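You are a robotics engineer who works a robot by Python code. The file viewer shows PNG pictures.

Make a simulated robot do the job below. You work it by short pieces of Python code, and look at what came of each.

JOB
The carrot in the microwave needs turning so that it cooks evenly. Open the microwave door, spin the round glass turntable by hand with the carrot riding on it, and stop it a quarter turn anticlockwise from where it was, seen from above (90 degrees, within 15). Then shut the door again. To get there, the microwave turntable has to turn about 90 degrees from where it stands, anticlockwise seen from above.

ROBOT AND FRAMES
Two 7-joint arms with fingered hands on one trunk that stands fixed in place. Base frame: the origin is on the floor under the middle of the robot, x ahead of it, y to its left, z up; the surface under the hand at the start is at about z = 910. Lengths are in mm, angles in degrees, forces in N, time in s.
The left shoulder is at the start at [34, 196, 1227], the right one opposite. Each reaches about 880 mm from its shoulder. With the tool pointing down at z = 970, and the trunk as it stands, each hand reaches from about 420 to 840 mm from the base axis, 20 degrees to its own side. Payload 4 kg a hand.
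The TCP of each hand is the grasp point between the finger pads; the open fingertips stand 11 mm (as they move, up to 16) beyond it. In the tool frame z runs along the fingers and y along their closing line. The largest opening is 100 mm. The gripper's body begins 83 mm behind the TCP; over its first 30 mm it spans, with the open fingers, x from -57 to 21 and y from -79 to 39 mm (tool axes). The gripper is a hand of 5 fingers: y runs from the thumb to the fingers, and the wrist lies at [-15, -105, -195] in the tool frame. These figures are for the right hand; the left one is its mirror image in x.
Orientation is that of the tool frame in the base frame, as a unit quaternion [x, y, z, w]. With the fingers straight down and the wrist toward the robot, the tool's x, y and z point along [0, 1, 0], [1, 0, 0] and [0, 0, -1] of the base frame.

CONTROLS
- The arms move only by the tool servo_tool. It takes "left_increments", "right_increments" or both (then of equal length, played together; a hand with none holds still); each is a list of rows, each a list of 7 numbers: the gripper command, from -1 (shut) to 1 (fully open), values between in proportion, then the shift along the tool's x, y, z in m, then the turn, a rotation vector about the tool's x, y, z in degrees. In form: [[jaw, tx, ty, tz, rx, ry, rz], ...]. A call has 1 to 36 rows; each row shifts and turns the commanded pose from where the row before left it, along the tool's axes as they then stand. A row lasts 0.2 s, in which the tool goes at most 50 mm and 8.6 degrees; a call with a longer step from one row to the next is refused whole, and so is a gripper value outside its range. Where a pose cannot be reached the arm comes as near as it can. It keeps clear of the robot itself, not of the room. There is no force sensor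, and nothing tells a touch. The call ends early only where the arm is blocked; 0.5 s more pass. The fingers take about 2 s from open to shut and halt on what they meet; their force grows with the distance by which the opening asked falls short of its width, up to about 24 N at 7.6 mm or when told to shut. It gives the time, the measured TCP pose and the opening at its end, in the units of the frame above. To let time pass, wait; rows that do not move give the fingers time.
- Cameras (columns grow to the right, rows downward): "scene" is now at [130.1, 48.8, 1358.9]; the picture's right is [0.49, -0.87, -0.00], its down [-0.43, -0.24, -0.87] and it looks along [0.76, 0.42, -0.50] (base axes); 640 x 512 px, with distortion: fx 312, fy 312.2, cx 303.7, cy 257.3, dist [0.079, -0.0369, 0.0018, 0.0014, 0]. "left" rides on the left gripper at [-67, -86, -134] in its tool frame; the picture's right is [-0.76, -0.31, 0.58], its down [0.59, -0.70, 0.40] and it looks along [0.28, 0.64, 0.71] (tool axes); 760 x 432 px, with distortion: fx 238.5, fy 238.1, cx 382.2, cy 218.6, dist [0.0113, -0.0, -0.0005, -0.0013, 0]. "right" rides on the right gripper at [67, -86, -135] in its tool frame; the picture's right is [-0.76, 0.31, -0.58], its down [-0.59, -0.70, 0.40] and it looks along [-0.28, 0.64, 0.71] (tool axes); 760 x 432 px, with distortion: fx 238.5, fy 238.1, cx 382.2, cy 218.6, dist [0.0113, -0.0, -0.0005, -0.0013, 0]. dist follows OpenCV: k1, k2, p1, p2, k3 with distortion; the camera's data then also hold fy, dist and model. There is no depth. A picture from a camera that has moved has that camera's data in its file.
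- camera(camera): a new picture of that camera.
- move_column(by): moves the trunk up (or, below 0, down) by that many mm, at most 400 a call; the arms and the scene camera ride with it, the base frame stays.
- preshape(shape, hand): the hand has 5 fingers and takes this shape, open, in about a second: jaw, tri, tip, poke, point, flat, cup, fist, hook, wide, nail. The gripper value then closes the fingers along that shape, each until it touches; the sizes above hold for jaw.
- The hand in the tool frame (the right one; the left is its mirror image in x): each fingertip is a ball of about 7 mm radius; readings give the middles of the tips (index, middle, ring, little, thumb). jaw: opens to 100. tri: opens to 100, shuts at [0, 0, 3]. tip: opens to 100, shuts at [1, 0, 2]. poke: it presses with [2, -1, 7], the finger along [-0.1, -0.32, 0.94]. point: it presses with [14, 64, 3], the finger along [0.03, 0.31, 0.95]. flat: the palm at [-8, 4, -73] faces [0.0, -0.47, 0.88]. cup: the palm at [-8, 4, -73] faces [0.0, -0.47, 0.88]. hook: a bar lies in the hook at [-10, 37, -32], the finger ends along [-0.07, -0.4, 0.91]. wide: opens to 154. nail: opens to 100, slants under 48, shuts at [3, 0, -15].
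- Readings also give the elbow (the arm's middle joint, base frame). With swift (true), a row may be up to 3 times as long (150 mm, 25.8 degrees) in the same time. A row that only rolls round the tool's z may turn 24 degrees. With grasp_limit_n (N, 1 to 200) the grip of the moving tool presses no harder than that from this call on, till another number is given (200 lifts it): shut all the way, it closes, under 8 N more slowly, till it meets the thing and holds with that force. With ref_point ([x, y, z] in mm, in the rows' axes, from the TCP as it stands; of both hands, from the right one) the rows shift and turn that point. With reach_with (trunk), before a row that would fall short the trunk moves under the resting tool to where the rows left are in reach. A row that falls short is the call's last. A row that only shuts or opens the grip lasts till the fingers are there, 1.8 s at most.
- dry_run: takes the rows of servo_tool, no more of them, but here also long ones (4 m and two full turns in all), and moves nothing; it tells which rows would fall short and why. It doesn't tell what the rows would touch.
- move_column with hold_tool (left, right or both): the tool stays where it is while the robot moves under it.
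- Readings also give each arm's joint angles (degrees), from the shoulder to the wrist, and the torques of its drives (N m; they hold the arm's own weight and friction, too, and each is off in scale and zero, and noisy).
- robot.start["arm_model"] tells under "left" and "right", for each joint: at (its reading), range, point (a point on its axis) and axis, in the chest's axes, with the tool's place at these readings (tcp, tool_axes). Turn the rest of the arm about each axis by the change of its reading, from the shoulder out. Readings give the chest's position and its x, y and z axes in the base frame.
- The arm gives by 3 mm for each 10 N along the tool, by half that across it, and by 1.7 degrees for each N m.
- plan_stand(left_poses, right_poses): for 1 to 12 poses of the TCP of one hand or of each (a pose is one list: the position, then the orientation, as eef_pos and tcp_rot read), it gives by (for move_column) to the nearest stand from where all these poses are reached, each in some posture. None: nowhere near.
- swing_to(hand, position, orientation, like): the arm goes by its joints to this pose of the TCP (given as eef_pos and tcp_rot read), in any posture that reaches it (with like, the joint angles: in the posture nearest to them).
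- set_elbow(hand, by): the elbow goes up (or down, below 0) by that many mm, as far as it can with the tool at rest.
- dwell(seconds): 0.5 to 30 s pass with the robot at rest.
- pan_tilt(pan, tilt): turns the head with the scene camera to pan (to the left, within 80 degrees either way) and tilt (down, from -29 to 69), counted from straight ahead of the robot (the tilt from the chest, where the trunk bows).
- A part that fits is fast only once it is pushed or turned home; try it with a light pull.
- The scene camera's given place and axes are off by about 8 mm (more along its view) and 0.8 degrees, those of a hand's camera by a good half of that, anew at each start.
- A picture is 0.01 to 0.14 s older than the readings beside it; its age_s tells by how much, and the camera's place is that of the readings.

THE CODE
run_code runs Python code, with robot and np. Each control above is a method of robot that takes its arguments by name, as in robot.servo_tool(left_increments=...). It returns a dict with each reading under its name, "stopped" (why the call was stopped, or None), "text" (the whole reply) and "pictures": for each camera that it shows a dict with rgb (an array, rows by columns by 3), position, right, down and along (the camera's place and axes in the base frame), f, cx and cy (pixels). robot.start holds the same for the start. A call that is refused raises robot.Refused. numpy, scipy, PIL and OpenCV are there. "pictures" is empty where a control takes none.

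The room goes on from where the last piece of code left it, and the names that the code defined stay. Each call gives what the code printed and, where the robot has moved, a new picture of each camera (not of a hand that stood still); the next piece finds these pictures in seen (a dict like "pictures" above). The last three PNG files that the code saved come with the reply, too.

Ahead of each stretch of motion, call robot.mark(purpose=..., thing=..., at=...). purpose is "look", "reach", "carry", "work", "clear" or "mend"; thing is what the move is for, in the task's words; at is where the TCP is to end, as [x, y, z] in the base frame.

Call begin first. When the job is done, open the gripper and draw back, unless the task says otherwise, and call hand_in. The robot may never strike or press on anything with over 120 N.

Request:
begin()

```text
The code runs in /workdir/runs/start0.
time_s: 0.0
left_eef_pos: [460.0, 421.2, 1188.8]
left_tcp_rot: [0.707, 0.707, -0.001, -0.001]
left_width: 99.7
left_shape: jaw
left_fingertips: [[-6.1, 55.5, 0.2], [10.7, 56.7, 4.1], [28.4, 58.0, 0.5], [43.2, 53.0, -20.6], [0.3, -58.1, 3.2]]
left_joint angles: [46.9, 65.2, 0.0, 109.6, 68.8, -104.9, 18.4]
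left_joint torques: [11.21, 10.46, 6.15, 1.28, -0.3, 0.76, 0.02]
left_elbow: [155.8, 508.4, 1147.1]
right_eef_pos: [623.2, -41.2, 1250.6]
right_tcp_rot: [0.707, 0.707, 0.0, 0.0]
right_width: 100.1
right_shape: jaw
right_fingertips: [[6.8, 55.0, 0.3], [-10.9, 56.7, 4.0], [-28.3, 57.1, -0.4], [-43.3, 53.6, -21.1], [0.5, -57.8, 3.1]]
right_joint angles: [91.1, 12.8, -46.1, 78.8, 44.1, -108.4, 42.9]
right_joint torques: [21.25, 0.63, 5.57, 2.58, -0.71, 0.9, -0.07]
right_elbow: [375.2, -252.9, 1238.4]
trunk travel left (down, up): [-425.0, 322.0]
chest position: [14.3, 1.6, 1228.0]
chest axes: [[0.9989, -0.0002, -0.0466], [0.0002, 1.0, -0.0001], [0.0466, 0.0001, 0.9989]]
head pan, tilt: [29.2, 29.7]
at 0 s; pictures: scene, right, left
```

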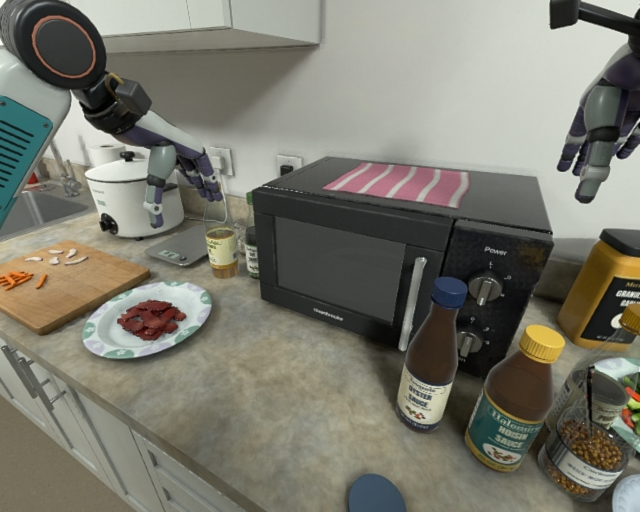

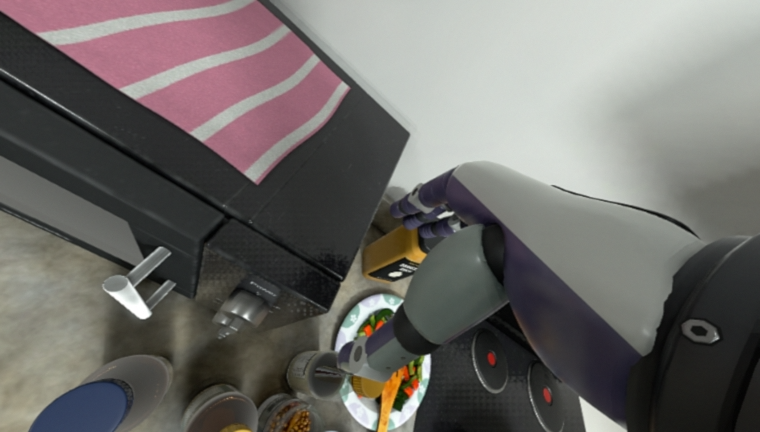

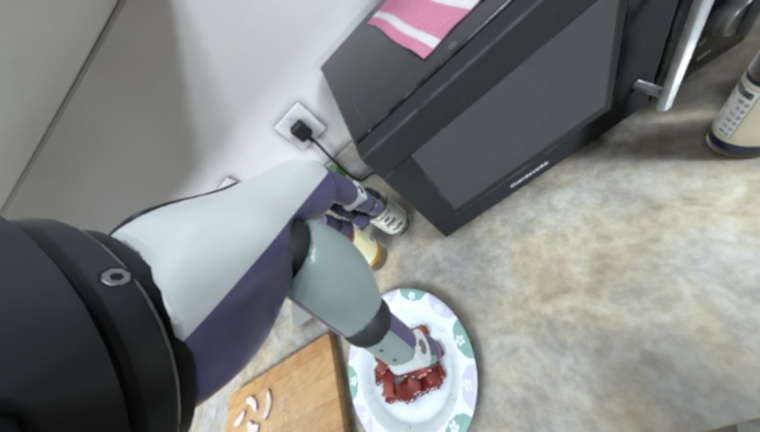

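```python
import numpy as np, cv2, json
from PIL import Image
S=robot.start
print(S.keys())
for k,p in S['pictures'].items():
    print(k,{a:(b if a!='rgb' else b.shape) for a,b in p.items()})
    Image.fromarray(p['rgb']).resize((p['rgb'].shape[1]*2,p['rgb'].shape[0]*2),Image.LANCZOS).save(f's_{k}.png')
print(S['arm_model'])
print([m for m in dir(robot) if not m.startswith('_')])
```

```text
dict_keys(['stopped', 'text', 'time_s', 'left_eef_pos', 'left_tcp_rot', 'left_width', 'left_shape', 'left_fingertips', 'left_joint angles', 'left_joint torques', 'left_elbow', 'right_eef_pos', 'right_tcp_rot', 'right_width', 'right_shape', 'right_fingertips', 'right_joint angles', 'right_joint torques', 'right_elbow', 'trunk travel left (down, up)', 'chest position', 'chest axes', 'head pan, tilt', 'pictures', 'arm_model'])
scene {'position': array([ 130.1,   48.8, 1358.9]), 'right': array([ 4.880e-01, -8.728e-01, -1.000e-04]), 'down': array([-0.4328, -0.2419, -0.8685]), 'along': array([ 0.758 ,  0.4238, -0.4958]), 'f': 312.0, 'cx': 303.7, 'cy': 257.3, 'fy': 312.2, 'dist': array([ 0.079 , -0.0369,  0.0018,  0.0014,  0.    ]), 'model': 'radial', 'age_s': 0.125, 'rgb': (512, 640, 3)}
right {'position': array([ 537.6,   25.8, 1384.7]), 'right': array([ 0.3083, -0.7566,  0.5766]), 'down': array([-0.7036, -0.5893, -0.397 ]), 'along': array([ 0.6402, -0.2833, -0.7141]), 'f': 238.5, 'cx': 382.2, 'cy': 218.6, 'fy': 238.1, 'dist': array([ 0.0113, -0.    , -0.0005, -0.0013,  0.    ]), 'model': 'radial', 'age_s': 0.126, 'rgb': (432, 760, 3)}
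left {'position': array([ 375.8,  356.8, 1322.9]), 'right': array([-0.3067, -0.7565, -0.5776]), 'down': array([-0.7025,  0.5895, -0.3989]), 'along': array([ 0.6422,  0.2834, -0.7123]), 'f': 238.5, 'cx': 382.2, 'cy': 218.6, 'fy': 238.1, 'dist': array([ 0.0113, -0.    , -0.0005, -0.0013,  0.    ]), 'model': 'radial', 'age_s': 0.11, 'rgb': (432, 760, 3)}
{'left': {'at': [46.88, 65.24, -0.04, 109.6, 68.83, -104.93, 18.41], 'range': [[-66.0, 170.0], [-23.0, 147.0], [-147.0, 147.0], [2.0, 144.0], [-164.0, 164.0], [-115.0, 115.0], [-172.0, 172.0]], 'point': [[19.5, 125.0, 0.3], [19.5, 196.0, 0.3], [51.0, 289.5, -29.1], [145.3, 507.7, -75.7], [215.9, 502.8, 3.0], [332.5, 437.1, 171.8], [367.6, 437.0, 129.4]], 'axis': [[0.0, -1.0, -0.0001], [0.6832, -0.0001, 0.7302], [-0.3059, -0.9081, 0.2861], [0.6626, -0.4188, -0.6209], [-0.5415, 0.305, -0.7835], [-0.2432, -0.9489, -0.2012], [-0.6381, 0.0003, 0.7699]], 'slides': [False, False, False, False, False, False, False], 'tcp': [446.6, 422.0, -18.1], 'tool_axes': [[0.0001, 1.0, -0.0003], [0.9989, -0.0001, 0.0463], [0.0463, -0.0003, -0.9989]]}, 'right': {'at': [91.08, 12.82, -46.09, 78.81, 44.06, -108.44, 42.92], 'range': [[-66.0, 170.0], [-23.0, 147.0], [-147.0, 147.0], [2.0, 144.0], [-164.0, 164.0], [-115.0, 115.0], [-172.0, 172.0]], 'point': [[19.5, -125.4, 0.3], [19.5, -196.4, 0.3], [119.9, -219.2, 2.2], [358.5, -251.1, 27.9], [420.5, -196.4, 94.0], [492.2, -57.2, 241.9], [527.3, -57.2, 199.6]], 'axis': [[0.0, -1.0, -0.0001], [0.0193, 0.0001, -0.9998], [0.9749, -0.2218, 0.0187], [-0.1677, -0.6763, 0.7173], [0.3329, 0.646, 0.6869], [0.5248, -0.7321, 0.4343], [0.638, 0.0005, -0.7701]], 'slides': [False, False, False, False, False, False, False], 'tcp': [606.3, -42.1, 52.0], 'tool_axes': [[-0.0005, 1.0, 0.0002], [0.9989, 0.0005, 0.0461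], [0.0461, 0.0002, -0.9989]]}}
['Refused', 'start']
at 0 s; pictures: s_scene.png, s_right.png, s_left.png
```

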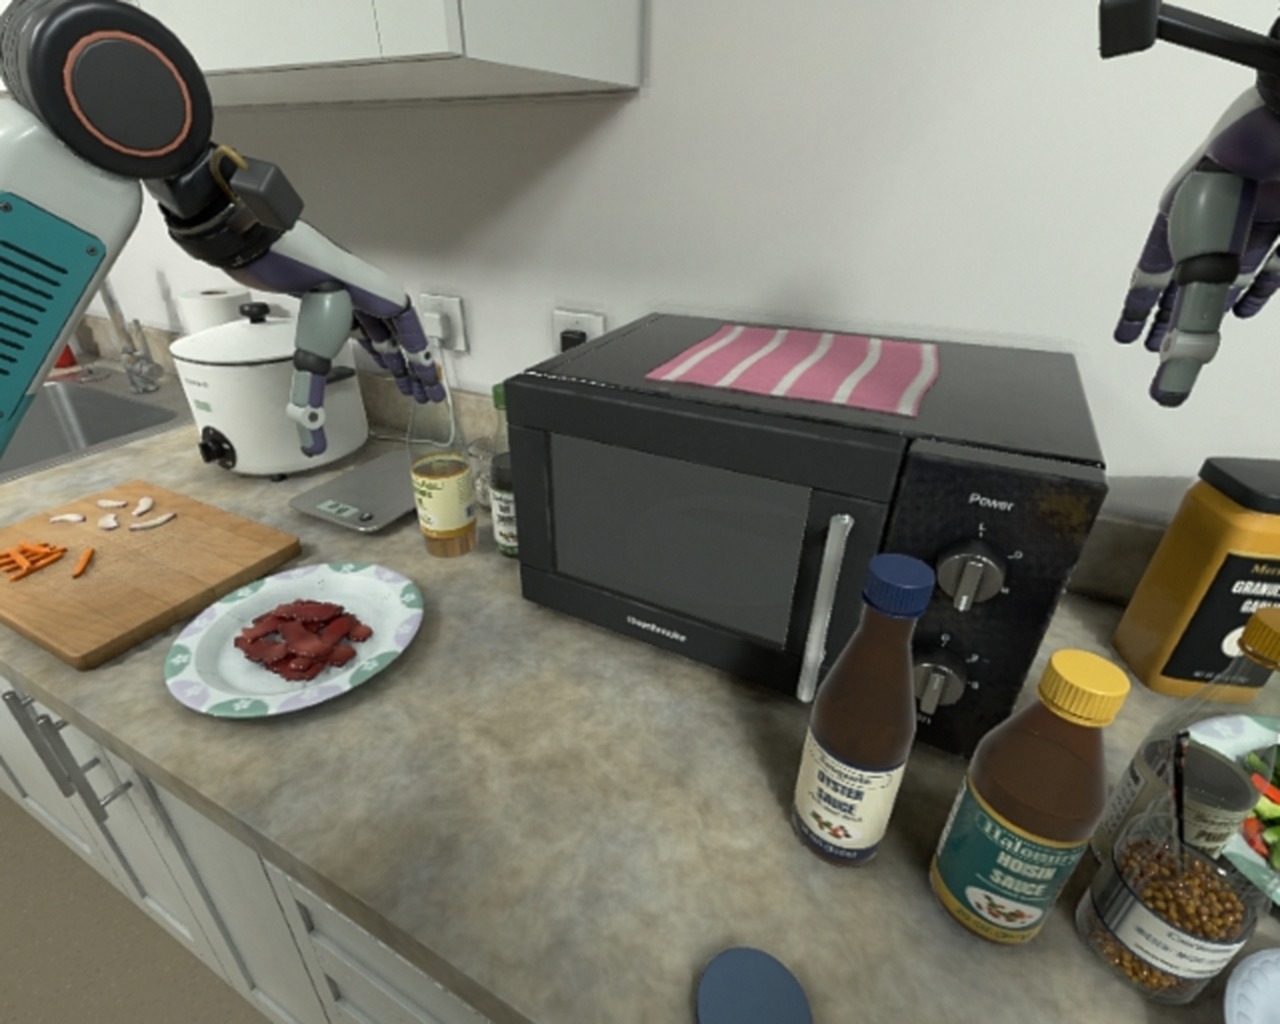

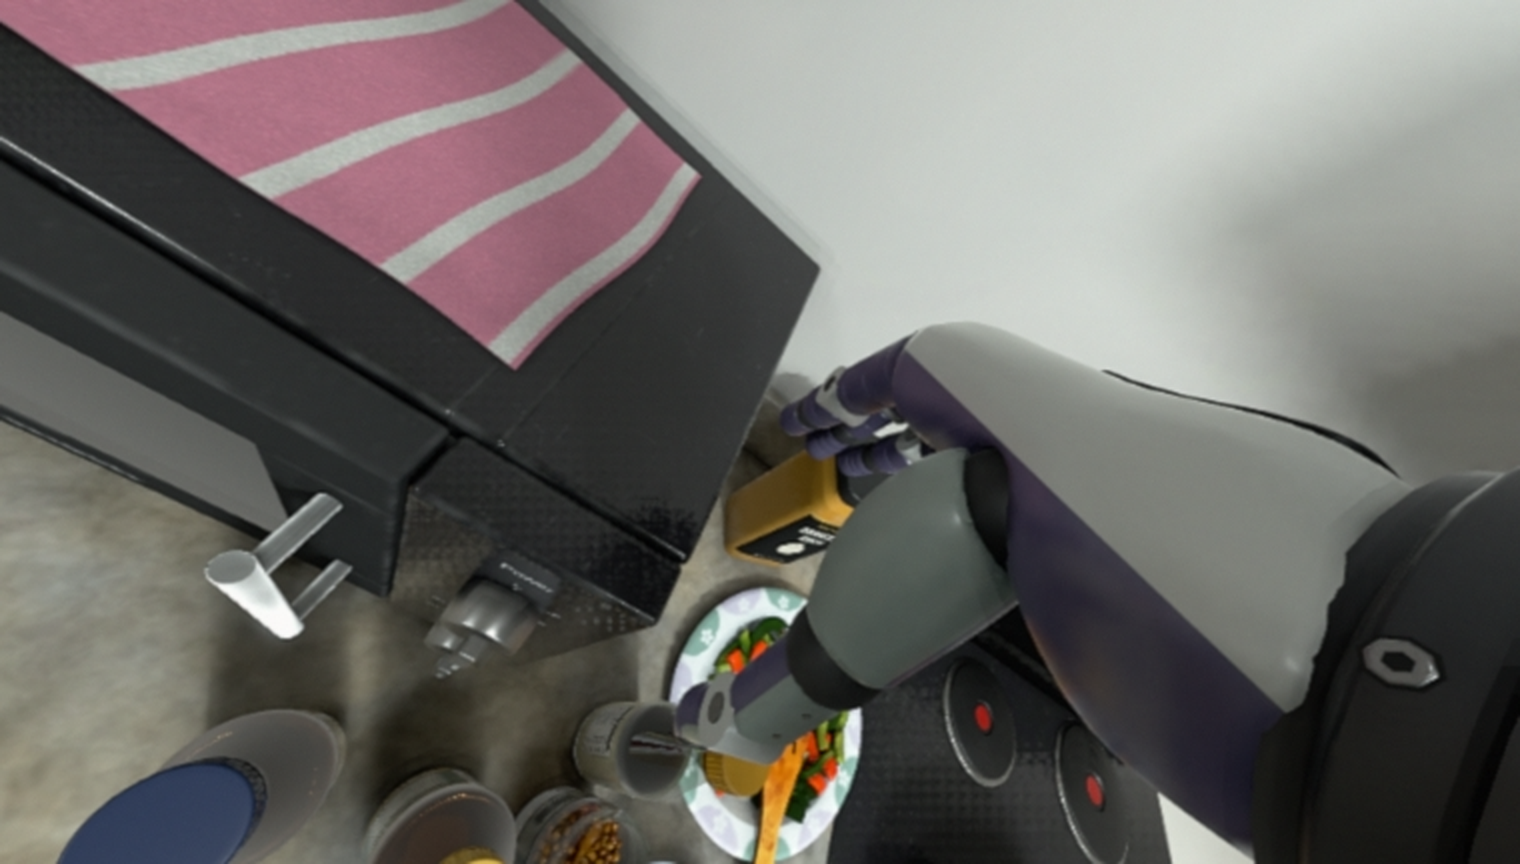

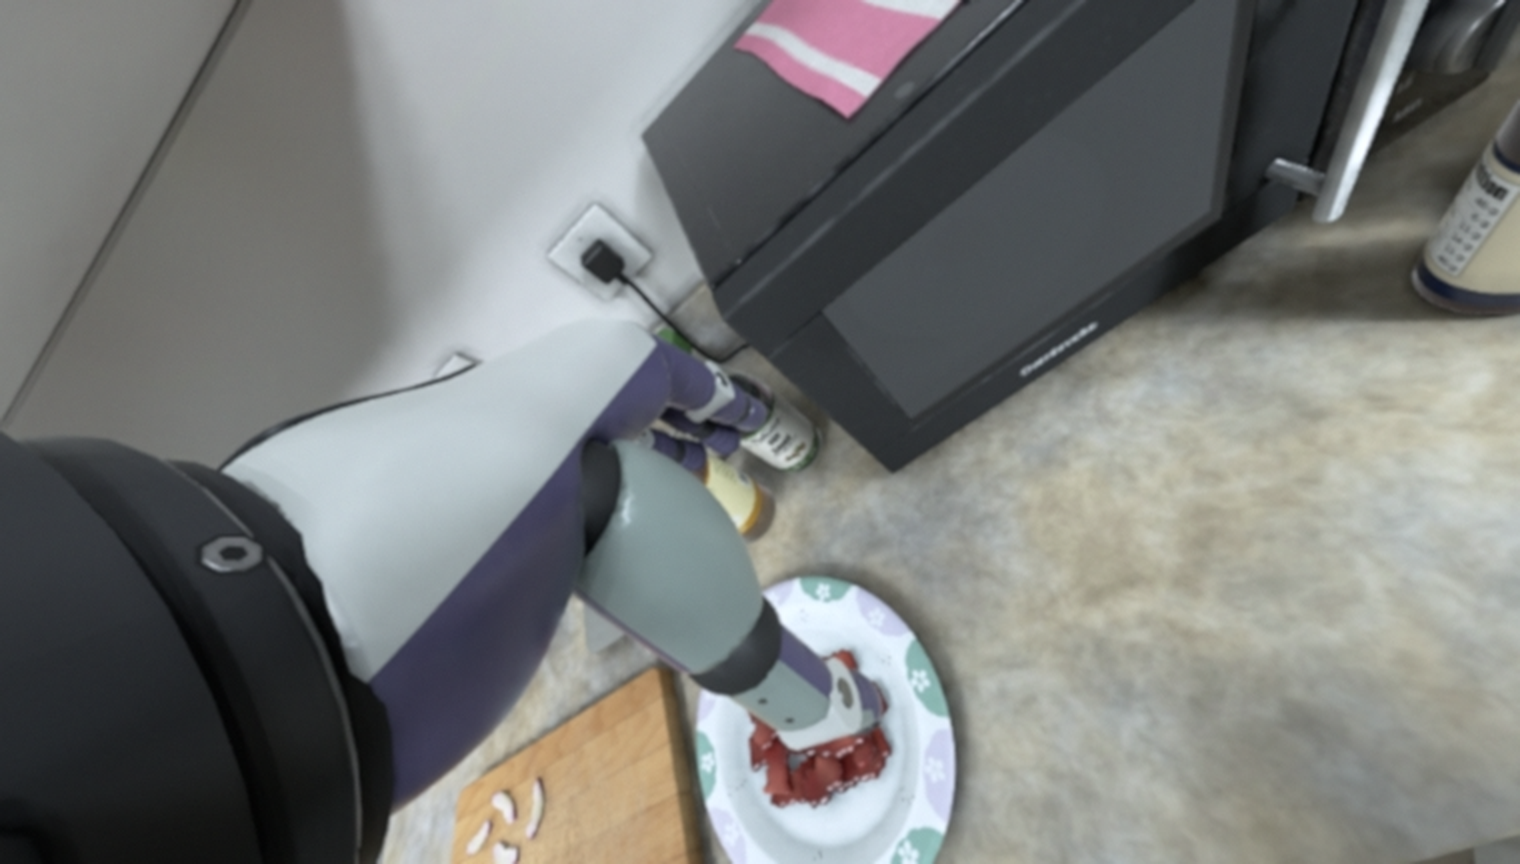

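```python
from scipy.spatial.transform import Rotation as Rot
np.set_printoptions(precision=1,suppress=True,linewidth=160)
def Kd(p): return np.array([[p['f'],0,p['cx']],[0,p.get('fy',p['f']),p['cy']],[0,0,1.]]),np.array(p.get('dist',np.zeros(5)),float)
def Rc(p): return np.array([p['right'],p['down'],p['along']],float).T
def ray(p,u,v):
    K,d=Kd(p); n=cv2.undistortPointsIter(np.array([[[u,v]]],float),K,d,None,None,(3,100,1e-9))[0,0]
    r=Rc(p)@np.array([n[0],n[1],1]); return np.array(p['position'],float),r/np.linalg.norm(r)
def proj(p,X):
    K,d=Kd(p); X=np.atleast_2d(np.array(X,float)); Y=(X-p['position'])@Rc(p)
    return cv2.projectPoints(Y.reshape(-1,1,3),np.zeros(3),np.zeros(3),K,d)[0].reshape(-1,2)
def onz(p,u,v,z):
    o,r=ray(p,u,v); return o+r*(z-o[2])/r[2]
def onplane(p,u,v,P0,n):
    o,r=ray(p,u,v); return o+r*((np.array(P0)-o)@n)/(r@n)
def tri(*obs):
    A=np.zeros((3,3));b=np.zeros(3);rs=[]
    for p,u,v in obs:
        o,r=ray(p,u,v);M=np.eye(3)-np.outer(r,r);A+=M;b+=M@o;rs.append((o,M))
    X=np.linalg.solve(A,b); return X,np.array([np.linalg.norm(M@(X-o)) for o,M in rs])
def crop(p,x0,y0,x1,y1,s,name,gamma=1.0,grid=20,pts=None):
    im=p['rgb'][y0:y1,x0:x1].astype(float)/255
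    im=(np.clip(im,0,1)**gamma*255).astype(np.uint8)
    im=cv2.resize(im,None,fx=s,fy=s,interpolation=cv2.INTER_CUBIC)
    if grid:
        for x in range((x0//grid+1)*grid,x1,grid):
            X=int((x-x0+.5)*s); cv2.line(im,(X,0),(X,8),(255,255,0),1); cv2.putText(im,str(x),(X-12,20),0,0.4,(255,255,0),1)
        for y in range((y0//grid+1)*grid,y1,grid):
            Y=int((y-y0+.5)*s); cv2.line(im,(0,Y),(8,Y),(255,255,0),1); cv2.putText(im,str(y),(10,Y+4),0,0.4,(255,255,0),1)
    if pts is not None:
        for q in proj(p,pts):
            if np.all(np.abs(q)<1e4): cv2.circle(im,(int((q[0]-x0+.5)*s),int((q[1]-y0+.5)*s)),2,(255,0,0),-1)
    Image.fromarray(im).save(name)
P0=S['pictures']; sc,rc,lc=P0['scene'],P0['right'],P0['left']
h=lambda p,u,v:(p,u/2-.25,v/2-.25)
print('handle top',tri(h(sc,842,521),h(rc,229,566)))
print('handle bot',tri(h(sc,805,698),h(rc,290,630),h(lc,1326,217)))
print('door top right front',tri(h(sc,905,447),h(rc,409,484)))
print('back right top',tri(h(sc,1073,354),h(rc,820,268)))
print('front right top',tri(h(sc,1103,466),h(rc,684,560)))
print('back left top',tri(h(sc,655,314),h(lc,643,135)))
print('door bottom left',tri(h(sc,523,597),h(lc,893,472)))
print('door top left',tri(h(sc,504,384),h(lc,725,318)))
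print('towel FL',tri(h(sc,645,377),h(lc,849,118)))
print('towel FR',tri(h(sc,917,416),h(rc,516,369)))
print('towel BR',tri(h(sc,938,345),h(rc,701,177)))
print('oyster cap',tri(h(sc,901,571),h(rc,155,825)))
print('door bottom right', tri(h(rc,388,596),h(lc,1300,207)))
crop(sc,230,130,580,400,4,'a.png',0.6)
crop(rc,60,170,380,380,4,'b.png',0.6)
crop(lc,320,0,760,260,3,'c.png',0.6)
```

```text
handle top (array([ 557.5,   94.3, 1128.9]), array([0.8, 0.8]))
handle bot (array([557.1,  93.2, 955.4]), array([1.8, 2.4, 3.8]))
door top right front (array([ 598.7,   66.2, 1176. ]), array([1.5, 1.5]))
back right top (array([ 913.5,  -41.7, 1179.4]), array([2.1, 2.1]))
front right top (array([ 631.8,  -46.7, 1173.7]), array([1.7, 1.7]))
back left top (array([ 887. ,  402.2, 1183.5]), array([1.3, 1.3]))
door bottom left (array([597.6, 415.8, 919. ]), array([7.8, 7.8]))
door top left (array([ 580.2,  407.5, 1180.1]), array([5.5, 5.5]))
towel FL (array([ 642.8,  295.5, 1183.3]), array([1.2, 1.2]))
towel FR (array([ 663. ,   67.6, 1178.3]), array([0., 0.]))
towel BR (array([ 883.7,   74.2, 1182.2]), array([0.4, 0.4]))
oyster cap (array([ 495.1,   50.6, 1138.3]), array([1.9, 1.9]))
door bottom right (array([597.5,  66.5, 919.3]), array([0.3, 0.3]))
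at 0 s; pictures: a.png, b.png, c.png
```

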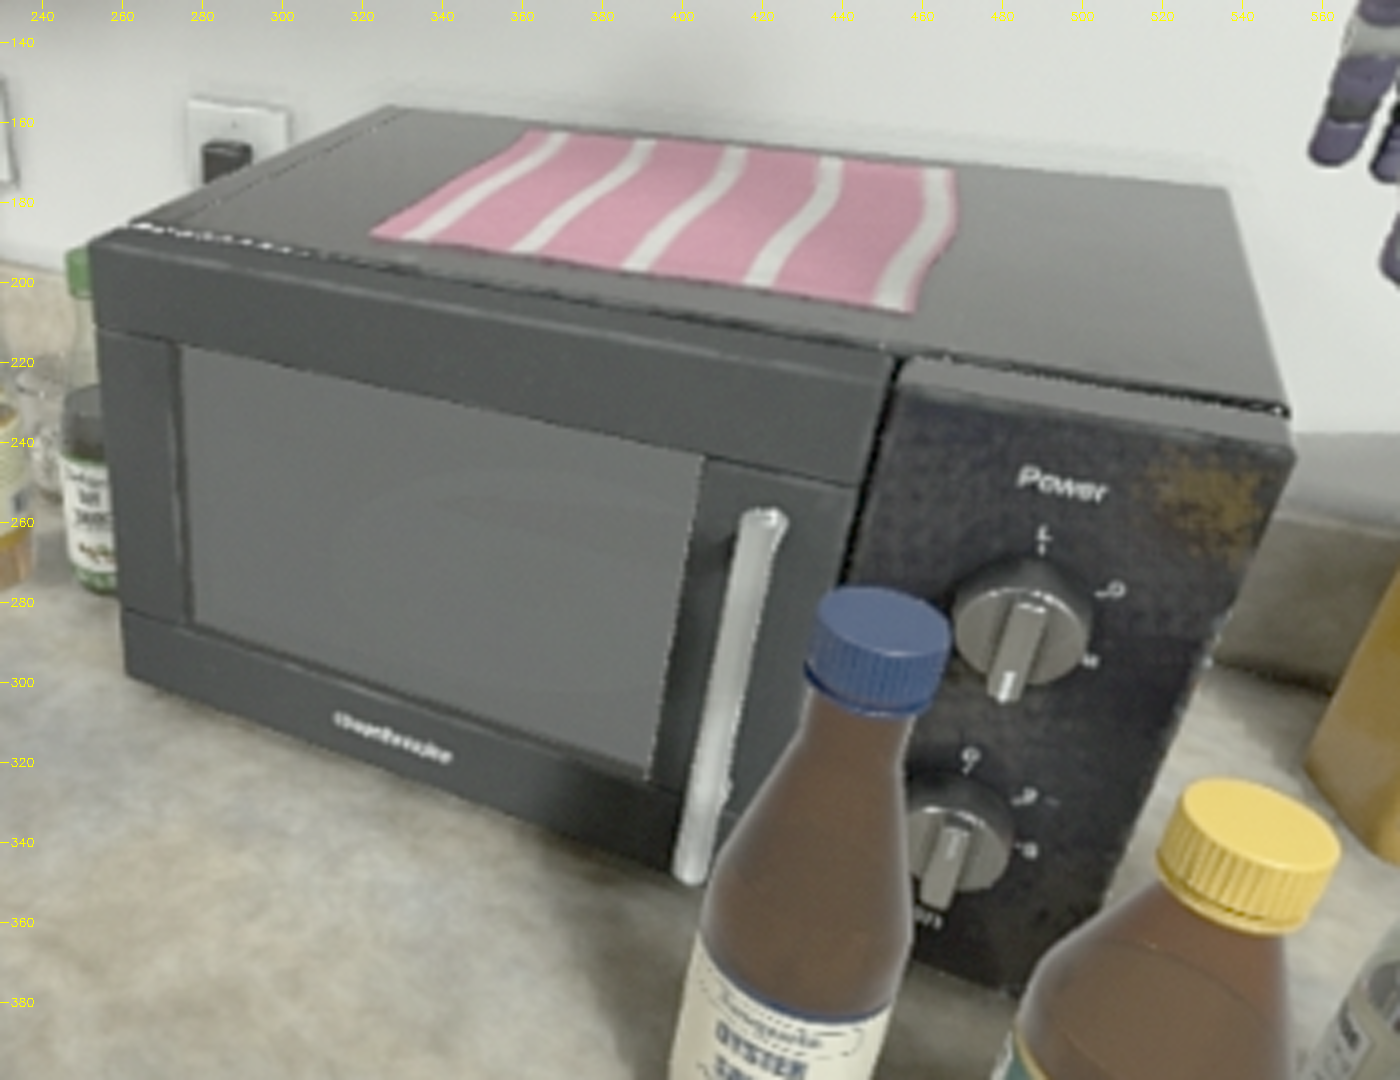

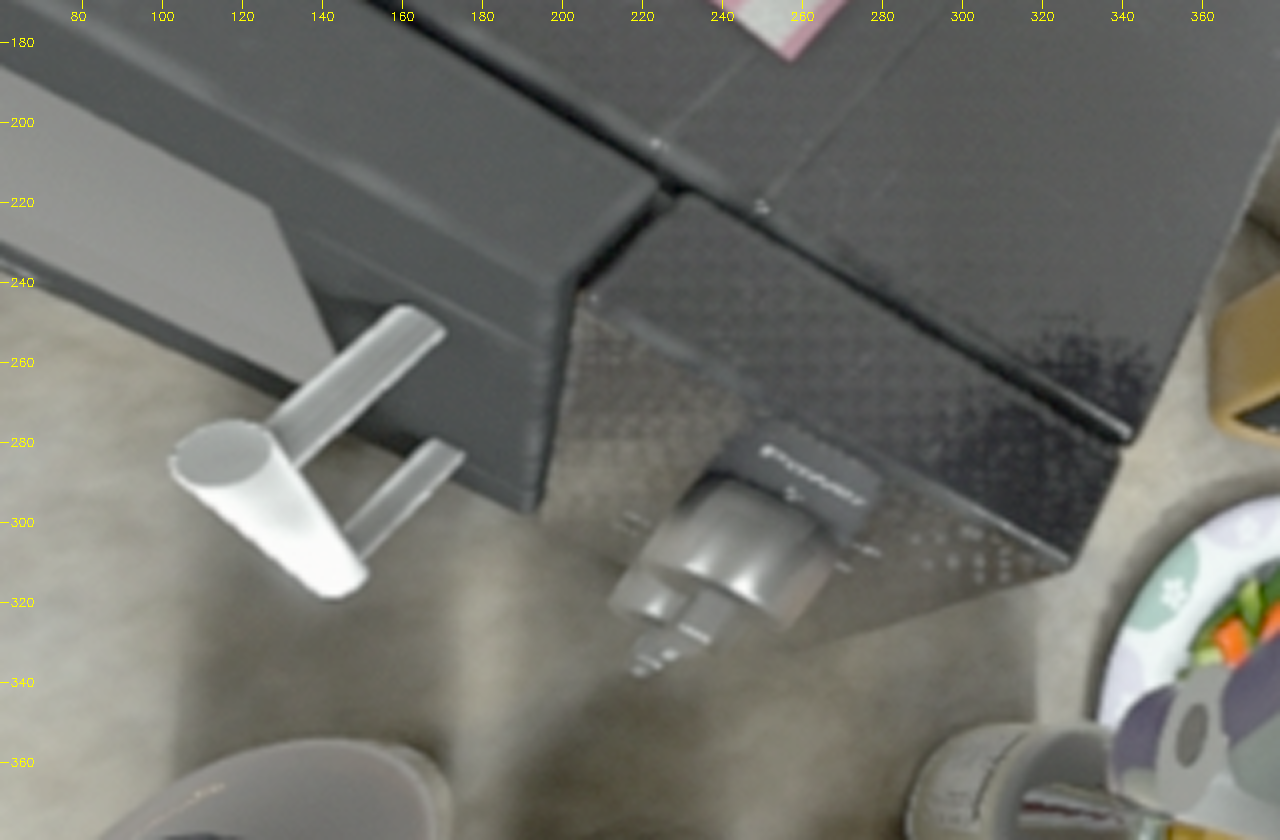

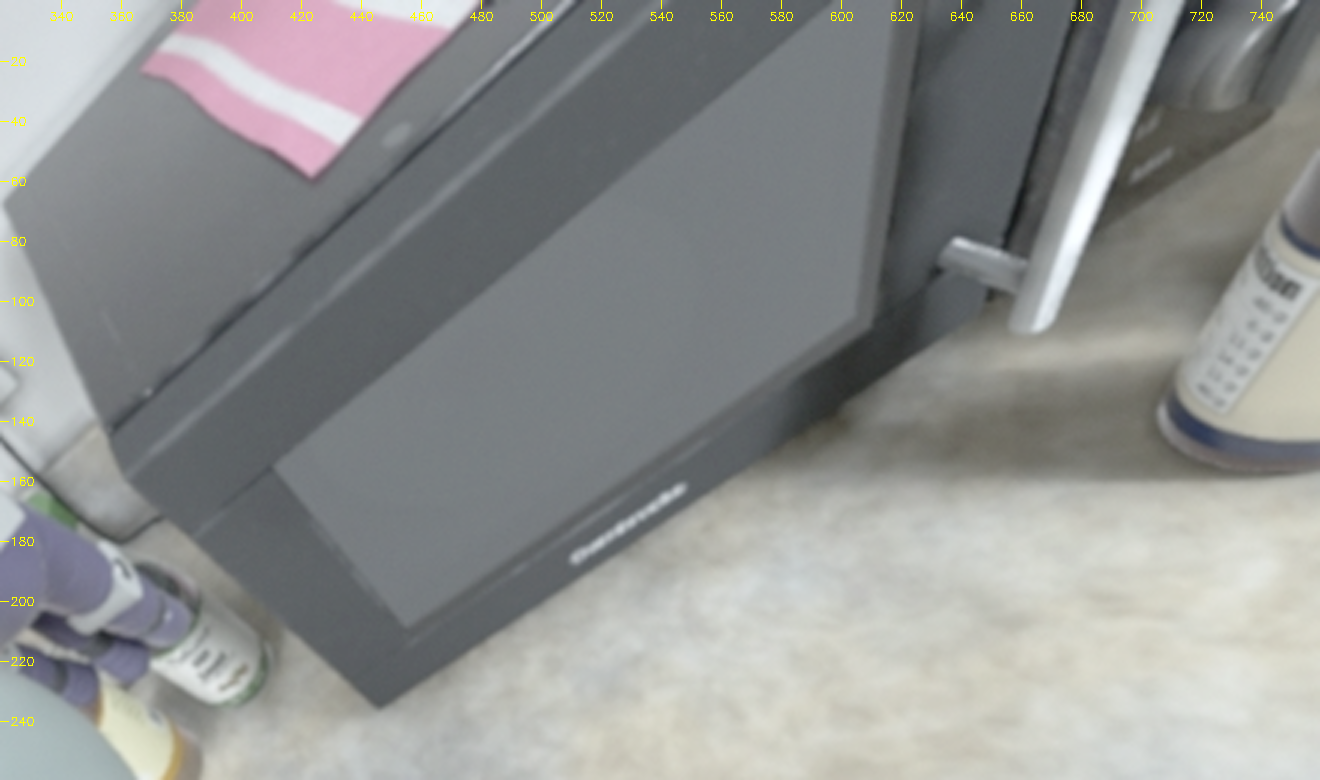

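```python
def multi(items,name,s=8,r=18,gamma=0.6,cols=4):
    tiles=[]
    for (p,u,v) in items:
        x0,y0=int(round(u))-r,int(round(v))-r
        im=cv2.copyMakeBorder(p['rgb'],r,r,r,r,cv2.BORDER_CONSTANT)[y0+r:y0+3*r+1,x0+r:x0+3*r+1].astype(float)/255
        im=(im**gamma*255).astype(np.uint8); im=cv2.resize(im,None,fx=s,fy=s,interpolation=cv2.INTER_CUBIC)
        c=(int((u-x0+.5)*s),int((v-y0+.5)*s))
        cv2.drawMarker(im,c,(255,0,0),cv2.MARKER_CROSS,10,1); cv2.putText(im,f'{u:.1f},{v:.1f}',(4,14),0,0.5,(255,255,0),1)
        tiles.append(cv2.copyMakeBorder(im,2,2,2,2,cv2.BORDER_CONSTANT))
    while len(tiles)%cols: tiles.append(np.zeros_like(tiles[0]))
    Image.fromarray(np.vstack([np.hstack(tiles[i:i+cols]) for i in range(0,len(tiles),cols)])).save(name)
multi([(sc,252,190.5),(sc,261,298),(sc,327.3,156),(sc,536,176.5),(sc,551.5,232.5),(sc,553,243),(sc,452,221.5),(sc,420.5,259.5),(sc,402,348.5),(sc,322,188),(sc,458,207.5),(sc,467.5,172),(sc,362,162),(sc,274.5,215.7),(sc,405,243.5),(sc,450.3,285)],'a.png')
multi([(lc,362,158),(lc,446,235.5),(lc,321,67),(lc,356.5,143),(lc,423.5,58.5),(lc,367,23),(lc,410.5,155),(lc,662.5,107.5),(lc,649,103),(rc,114.5,283),(rc,143,313.5),(rc,193,297.5),(rc,203,241),(rc,409.5,133.7),(rc,341.7,279.5),(rc,328,311.5),(rc,257,184.3),(rc,350,88),(rc,77,412),(rc,226,215)],'b.png')
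```

```text
at 0 s; pictures: a.png, b.png
```

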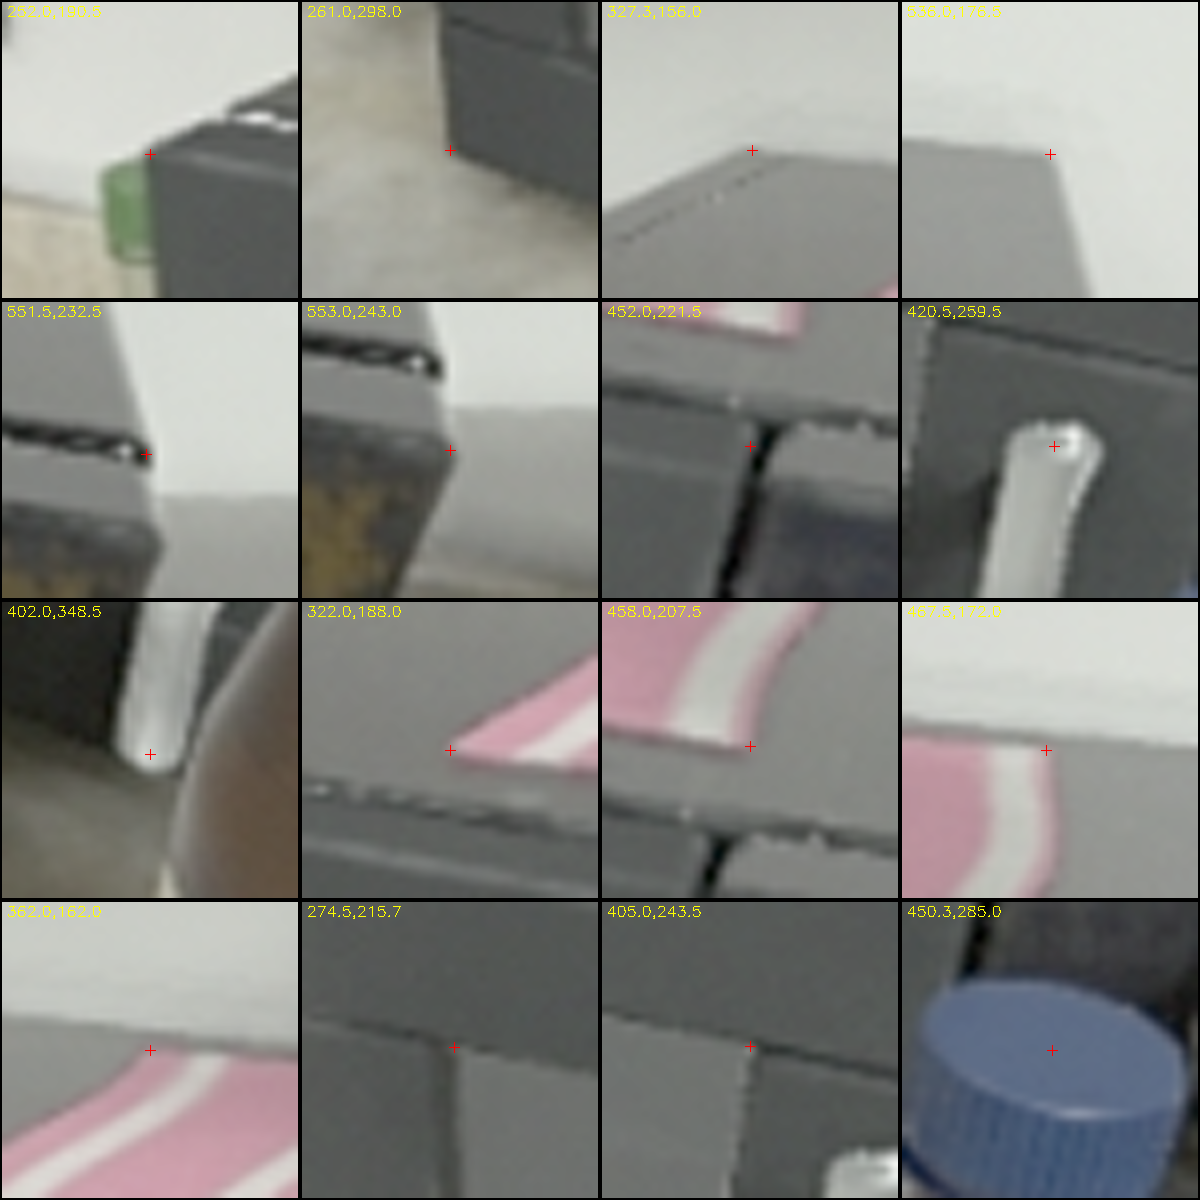

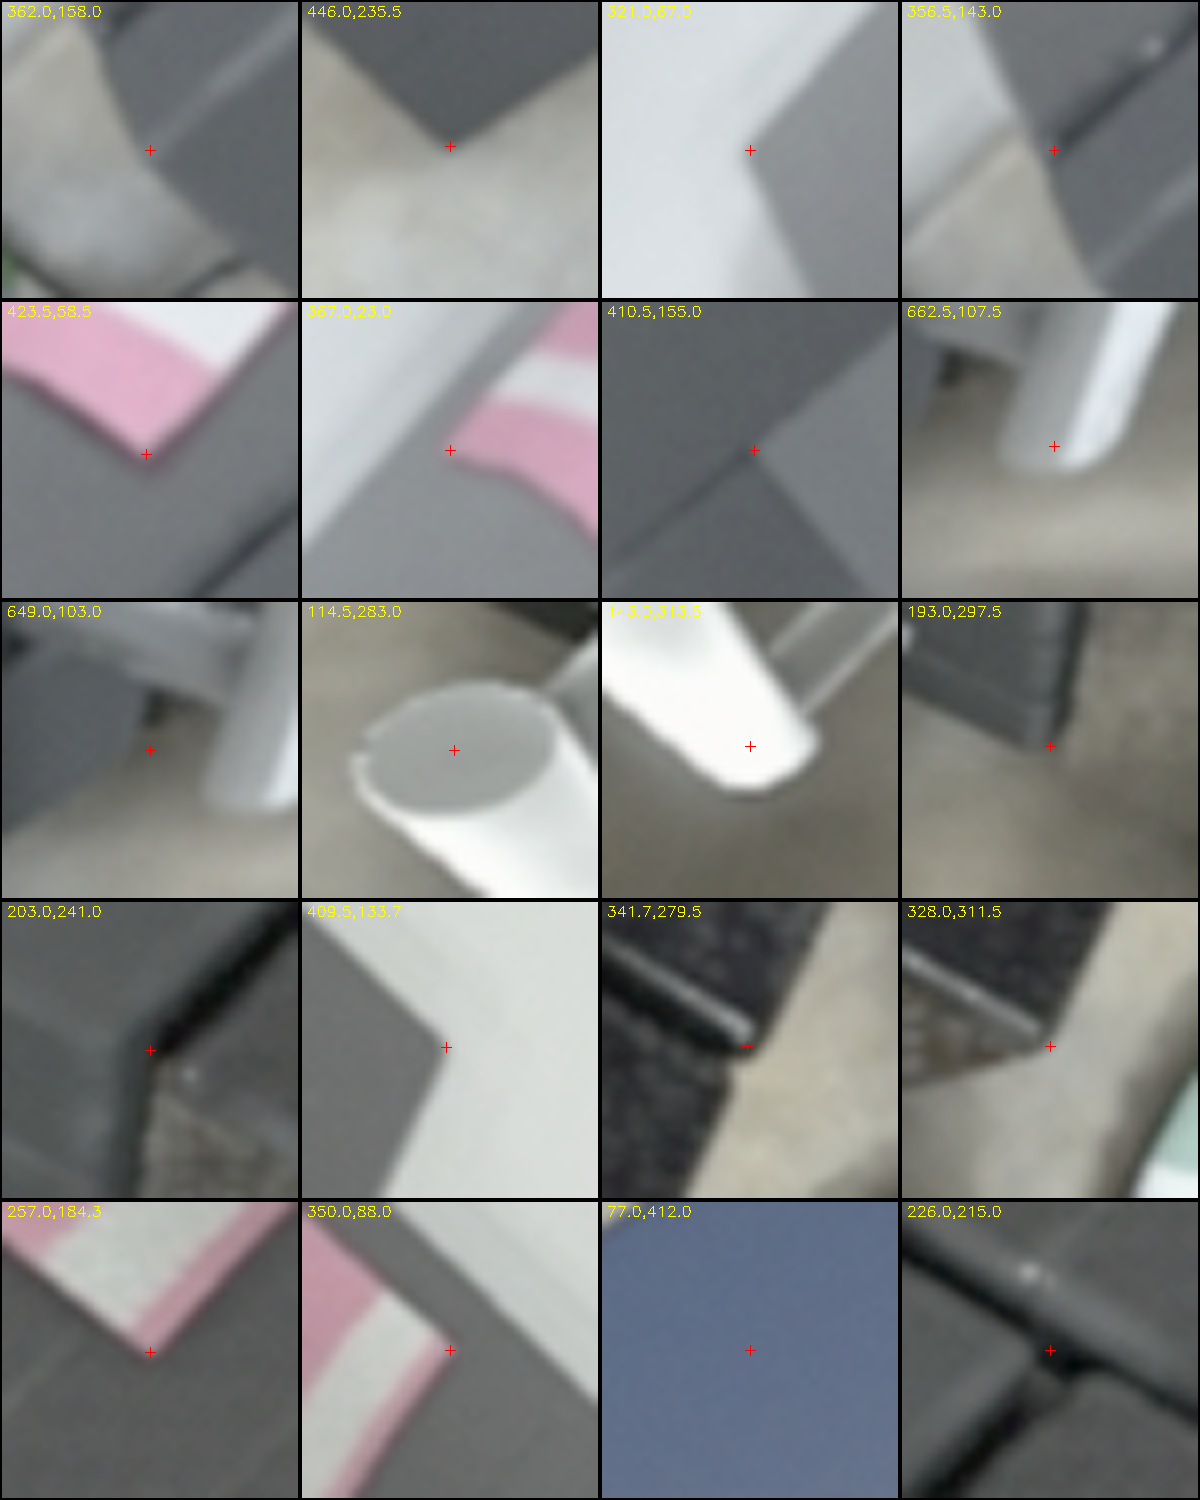

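```python
from scipy.optimize import least_squares
def pose(r,hand): return np.array(r[hand+'_eef_pos'],float),Rot.from_quat(r[hand+'_tcp_rot']).as_matrix()
def tips(r,hand):
    p,R=pose(r,hand); return p+np.array(r[hand+'_fingertips'])@R.T
TL,TR=tips(S,'left'),tips(S,'right')
print(proj(sc,TL),proj(sc,TR),proj(lc,TL),proj(rc,TR))
crop(sc,130,140,240,240,8,'a.png',0.7,10,TL)
crop(sc,540,110,640,220,8,'b.png',0.7,10,TR)
a=proj(lc,TL);b=proj(rc,TR)
multi([(lc,*q) for q in a]+[(rc,*q) for q in b],'c.png',s=6,r=24,cols=5)
```

```text
[[226.1 193.9]
 [219.3 194.4]
 [211.7 190.5]
 [201.2 177.9]
 [168.5 217.1]] [[557.8 166. ]
 [573.2 170.1]
 [591.6 168.2]
 [615.2 153.4]
 [575.5 192.3]] [[371.2 206.7]
 [359.4 219.2]
 [342.  228.2]
 [312.9 233.3]
 [422.2 352.6]] [[395.6 206.8]
 [408.3 219.3]
 [425.7 228.4]
 [454.8 232.7]
 [346.1 350.1]]
at 0 s; pictures: a.png, b.png, c.png
```

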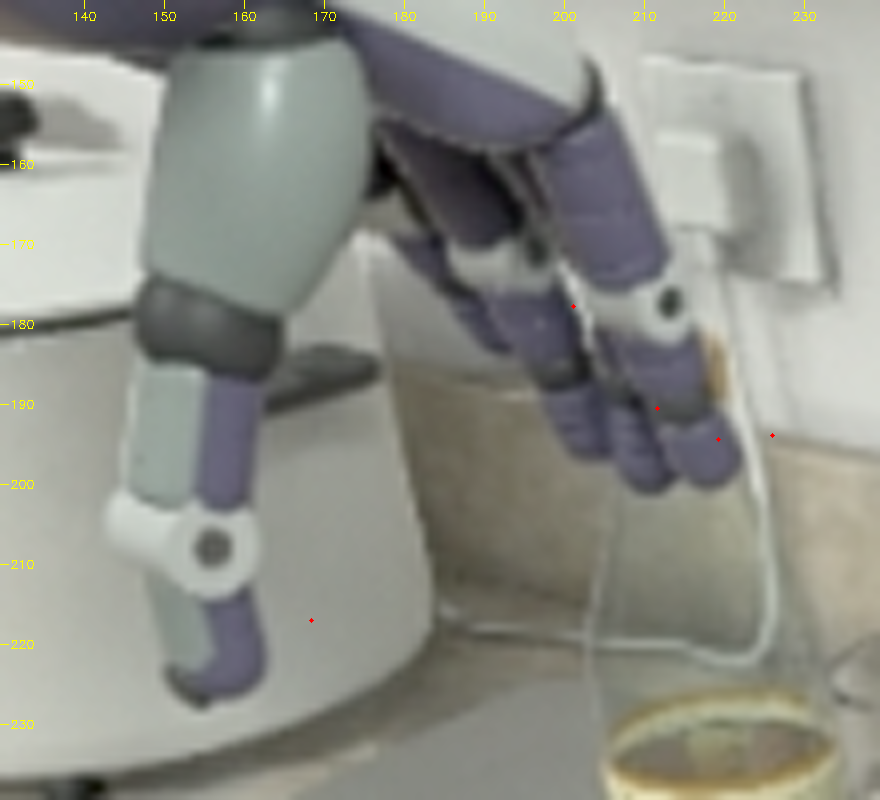

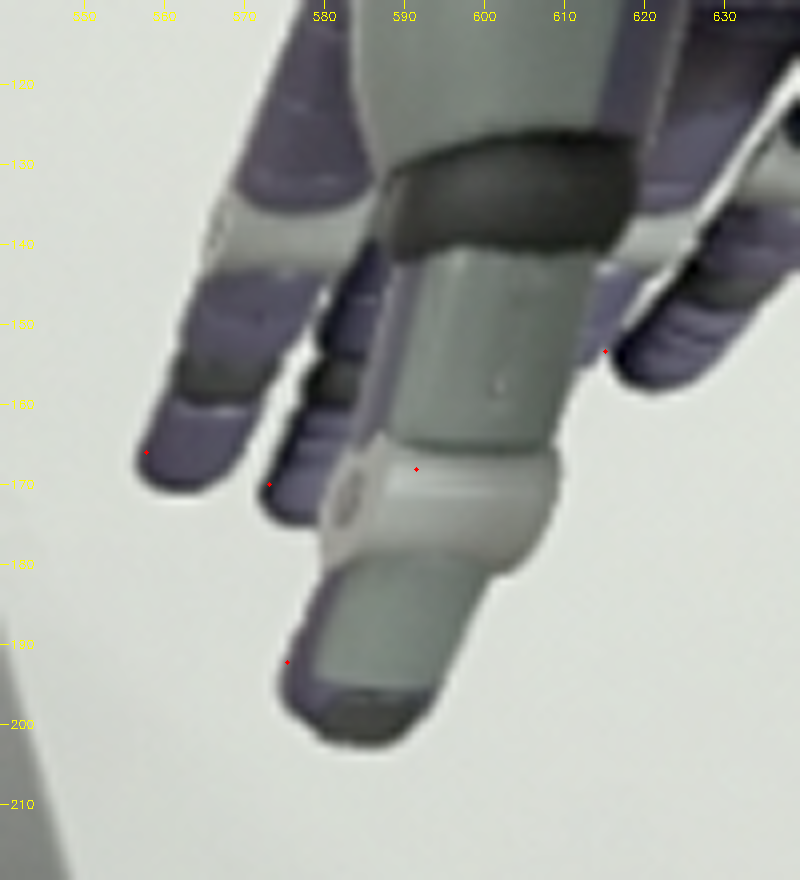

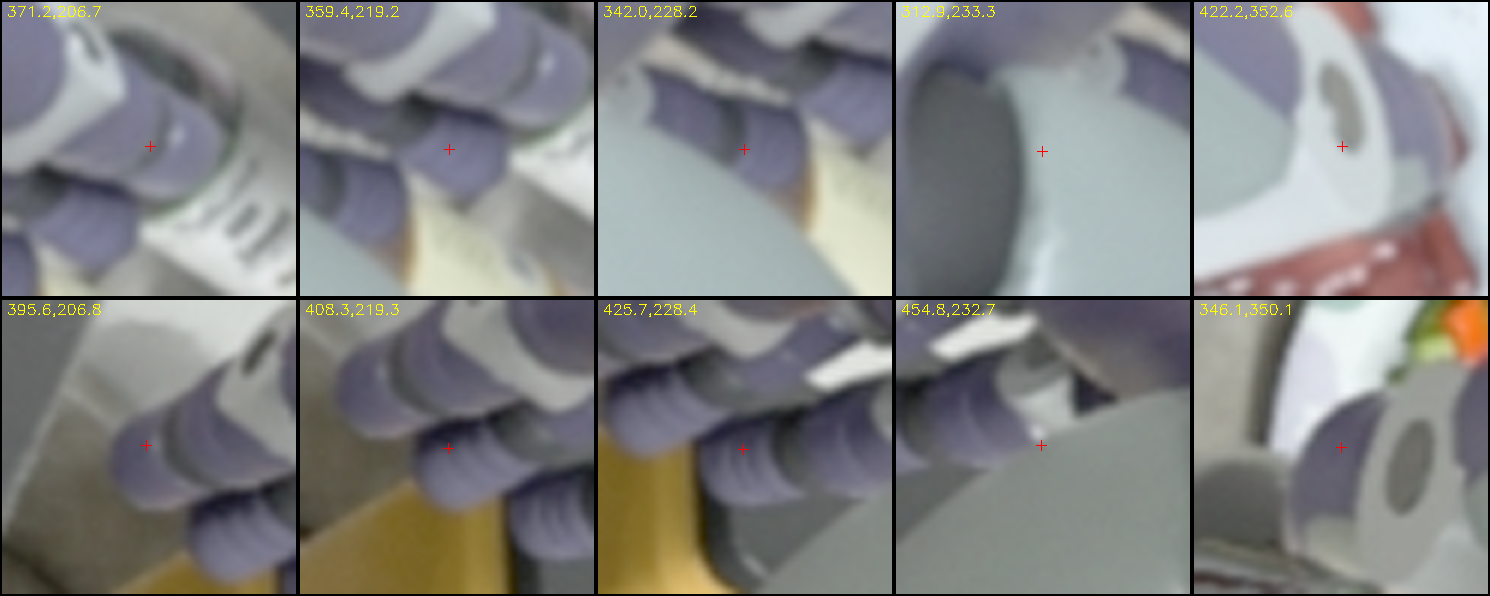

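```python
def adj(p,e):
    # e: position offset (camera axes, mm), rotation vector (camera axes, deg)
    q=dict(p); R=Rc(p); R2=R@Rot.from_rotvec(np.radians(e[3:6])).as_matrix()
    q['position']=np.array(p['position'],float)+R@e[:3]; q['right'],q['down'],q['along']=R2.T; return q
names=['x0','y0','yaw','zt','zb','W','Wd','D','t','hx','hy','hzt','hzb','zbody']
init=[595,410,0,1177,920,455,345,310,30,-42,-316,1129,955,1180]
free={'tFL':[643,295,1183],'tFR':[663,67,1180],'tBR':[883,74,1182],'tBL':[875,300,1182],'cap':[495,50,1138]}
def model(v):
    m=dict(zip(names,v)); c,s=np.cos(np.radians(m['yaw'])),np.sin(np.radians(m['yaw']))
    L=lambda a,b,z:np.array([m['x0']+c*a-s*b,m['y0']+s*a+c*b,z])
    P={'dTL':L(0,0,m['zt']),'dBL':L(0,0,m['zb']),'dTR':L(0,-m['Wd'],m['zt']),'dBR':L(0,-m['Wd'],m['zb']),
       'bBL':L(m['D'],0,m['zbody']),'bBR':L(m['D'],-m['W'],m['zbody']),'bFR':L(m['t'],-m['W'],m['zbody']),'bFL':L(m['t'],0,m['zbody']),'pFR':L(0,-m['W'],m['zt']),
       'hT':L(m['hx'],m['hy'],m['hzt']),'hB':L(m['hx'],m['hy'],m['hzb'])}
    for i,k in enumerate(free): P[k]=np.array(v[len(names)+3*i:len(names)+3*i+3])
    return m,P
obs=[('s','dTL',251.7,190.3,1),('s','dBL',261,298.3,1),('s','bBL',327.3,156,1),('s','bBR',536.3,176.2,1),('s','bFR',551.8,231.5,1.5),('s','pFR',553.7,242.5,1.5),('s','dTR',451,224,1.5),('s','hT',420,259.3,1),('s','hB',402,347.7,1),
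('s','tFL',322,188.2,.7),('s','tFR',458,207.7,.7),('s','tBR',467.5,171.7,.7),('s','tBL',362,162,.7),('s','cap',450.3,284.8,1),('s','bFL',261.5,185,1.5),
('l','dTL',361,159,1),('l','dBL',446,236,1),('l','bBL',320.6,67,1),('l','bFL',356,142.5,1.5),('l','tFL',423.5,58.7,.7),('l','tBL',366.5,23.2,.7),('l','hB',663.3,106.8,1),('l','dBR',647,102.5,2),
('r','hT',114.8,282.8,.7),('r','hB',143,313,1),('r','dBR',193.5,298,1),('r','dTR',202,240.5,1.5),('r','bBR',409.8,133.7,1),('r','bFR',342.5,279,1.5),('r','pFR',327.7,312,1.5),('r','tFR',257,184.5,.7),('r','tBR',350.3,87.8,.7),('r','cap',77,413,4)]
tipobs=[('s',TL[0],217.7,196.3,1),('s',TL[1],210,197,1),('s',TL[2],203,193,1.2),('s',TL[4],157,221.5,1.5),('s',TR[0],562.7,165.3,1),('s',TR[1],578,169.5,1),('s',TR[3],622.5,152.5,1.2),('s',TR[4],584,194.5,1.5),
('l',TL[0],375,208.5,2),('l',TL[1],361.5,220,2),('l',TL[2],344.5,228.5,2),('r',TR[0],397.3,210,2),('r',TR[1],410,222.5,2),('r',TR[2],427,231.5,2)]
def res(v):
    E=v[-18:].reshape(3,6); C={'s':adj(sc,E[0]),'l':adj(lc,E[1]),'r':adj(rc,E[2])}
    m,P=model(v); r=[]
    for c,k,u,w,sg in obs: r+=list((proj(C[c],P[k])[0]-[u,w])/sg)
    for c,X,u,w,sg in tipobs: r+=list((proj(C[c],X)[0]-[u,w])/sg)
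    r+=list(E[0]/[6,6,12,.6,.6,.6])+list(E[1]/[3,3,5,.4,.4,.4])+list(E[2]/[3,3,5,.4,.4,.4])
    return np.array(r)
v0=np.r_[init,np.ravel(list(free.values())),np.zeros(18)]
f=least_squares(res,v0); m,P=model(f.x); E=f.x[-18:].reshape(3,6)
sd=np.sqrt(np.diag(np.linalg.inv(f.jac.T@f.jac)))
print({k:(round(a,1),round(b,1)) for (k,a),b in zip(m.items(),sd)})
for k in P: print(k,P[k])
print(np.round(E,2).tolist()); print(f.fun)
EC={'scene':E[0],'left':E[1],'right':E[2]}
sc2,lc2,rc2=adj(sc,E[0]),adj(lc,E[1]),adj(rc,E[2])
```

```text
{'x0': (np.float64(600.8), np.float64(2.2)), 'y0': (np.float64(411.4), np.float64(1.5)), 'yaw': (np.float64(-0.0), np.float64(0.2)), 'zt': (np.float64(1176.4), np.float64(1.5)), 'zb': (np.float64(927.4), np.float64(3.2)), 'W': (np.float64(453.7), np.float64(2.0)), 'Wd': (np.float64(342.4), np.float64(1.7)), 'D': (np.float64(327.3), np.float64(4.1)), 't': (np.float64(32.6), np.float64(1.8)), 'hx': (np.float64(-40.7), np.float64(0.8)), 'hy': (np.float64(-315.4), np.float64(1.6)), 'hzt': (np.float64(1135.0), np.float64(2.0)), 'hzb': (np.float64(967.5), np.float64(2.6)), 'zbody': (np.float64(1176.9), np.float64(1.8))}
dTL [ 600.8  411.4 1176.4]
dBL [600.8 411.4 927.4]
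dTR [ 600.7   69.  1176.4]
dBR [600.7  69.  927.4]
bBL [ 928.1  411.3 1176.9]
bBR [ 927.9  -42.4 1176.9]
bFR [ 633.3  -42.3 1176.9]
bFL [ 633.5  411.4 1176.9]
pFR [ 600.7  -42.3 1176.4]
hT [ 560.    96.1 1135. ]
hB [560.   96.1 967.5]
tFL [ 656.6  294.5 1181.7]
tFR [ 663.7   69.6 1180.8]
tBR [ 893.1   76.5 1181.6]
tBL [ 883.2  299.4 1181.9]
cap [ 498.    52.8 1144.7]
[[4.99, -5.86, 19.93, 0.16, 0.31, 0.41], [-2.35, -1.54, -2.46, -0.24, 0.07, -0.42], [-2.12, -1.78, -0.27, 0.2, 0.39, 0.38]]
[ 0.3 -0.4  0.5 -0.1 -0.2  0.1 -0.5  0.2 -0.3  0.3  0.2 -0.1  0.8  0.7 -0.1  0.2  0.2  0.1  0.  -0.1 -0.3 -0.2 -0.3 -0.2 -0.   0.  -0.4 -0.2  0.5  0.1  0.3
 -0.5  0.4 -0.  -0.4  0.8 -1.1  0.6  0.   0.  -0.  -0.   0.2 -0.  -0.  -0.2 -0.2 -0.   0.5 -0.4 -0.3 -0.  -0.3 -0.   1.1  0.   0.1  0.1 -0.4 -0.1  0.1  0.1
  0.1  0.2  0.6  0.6 -0.   0.1  0.7 -0.1 -0.1 -0.1 -0.7 -0.2 -0.2  0.4  0.6  0.3  0.1 -0.2 -0.3 -0.8 -0.6 -0.5  0.2 -0.1  0.1 -0.  -0.5 -0.2 -0.5 -0.3 -0.3
 -0.3  0.8 -1.   1.7  0.3  0.5  0.7 -0.8 -0.5 -0.5 -0.6  0.2 -1.  -0.7 -0.6 -0.1  0.5  1.   0.9]
at 0 s; pictures: none, as the robot has not moved
```

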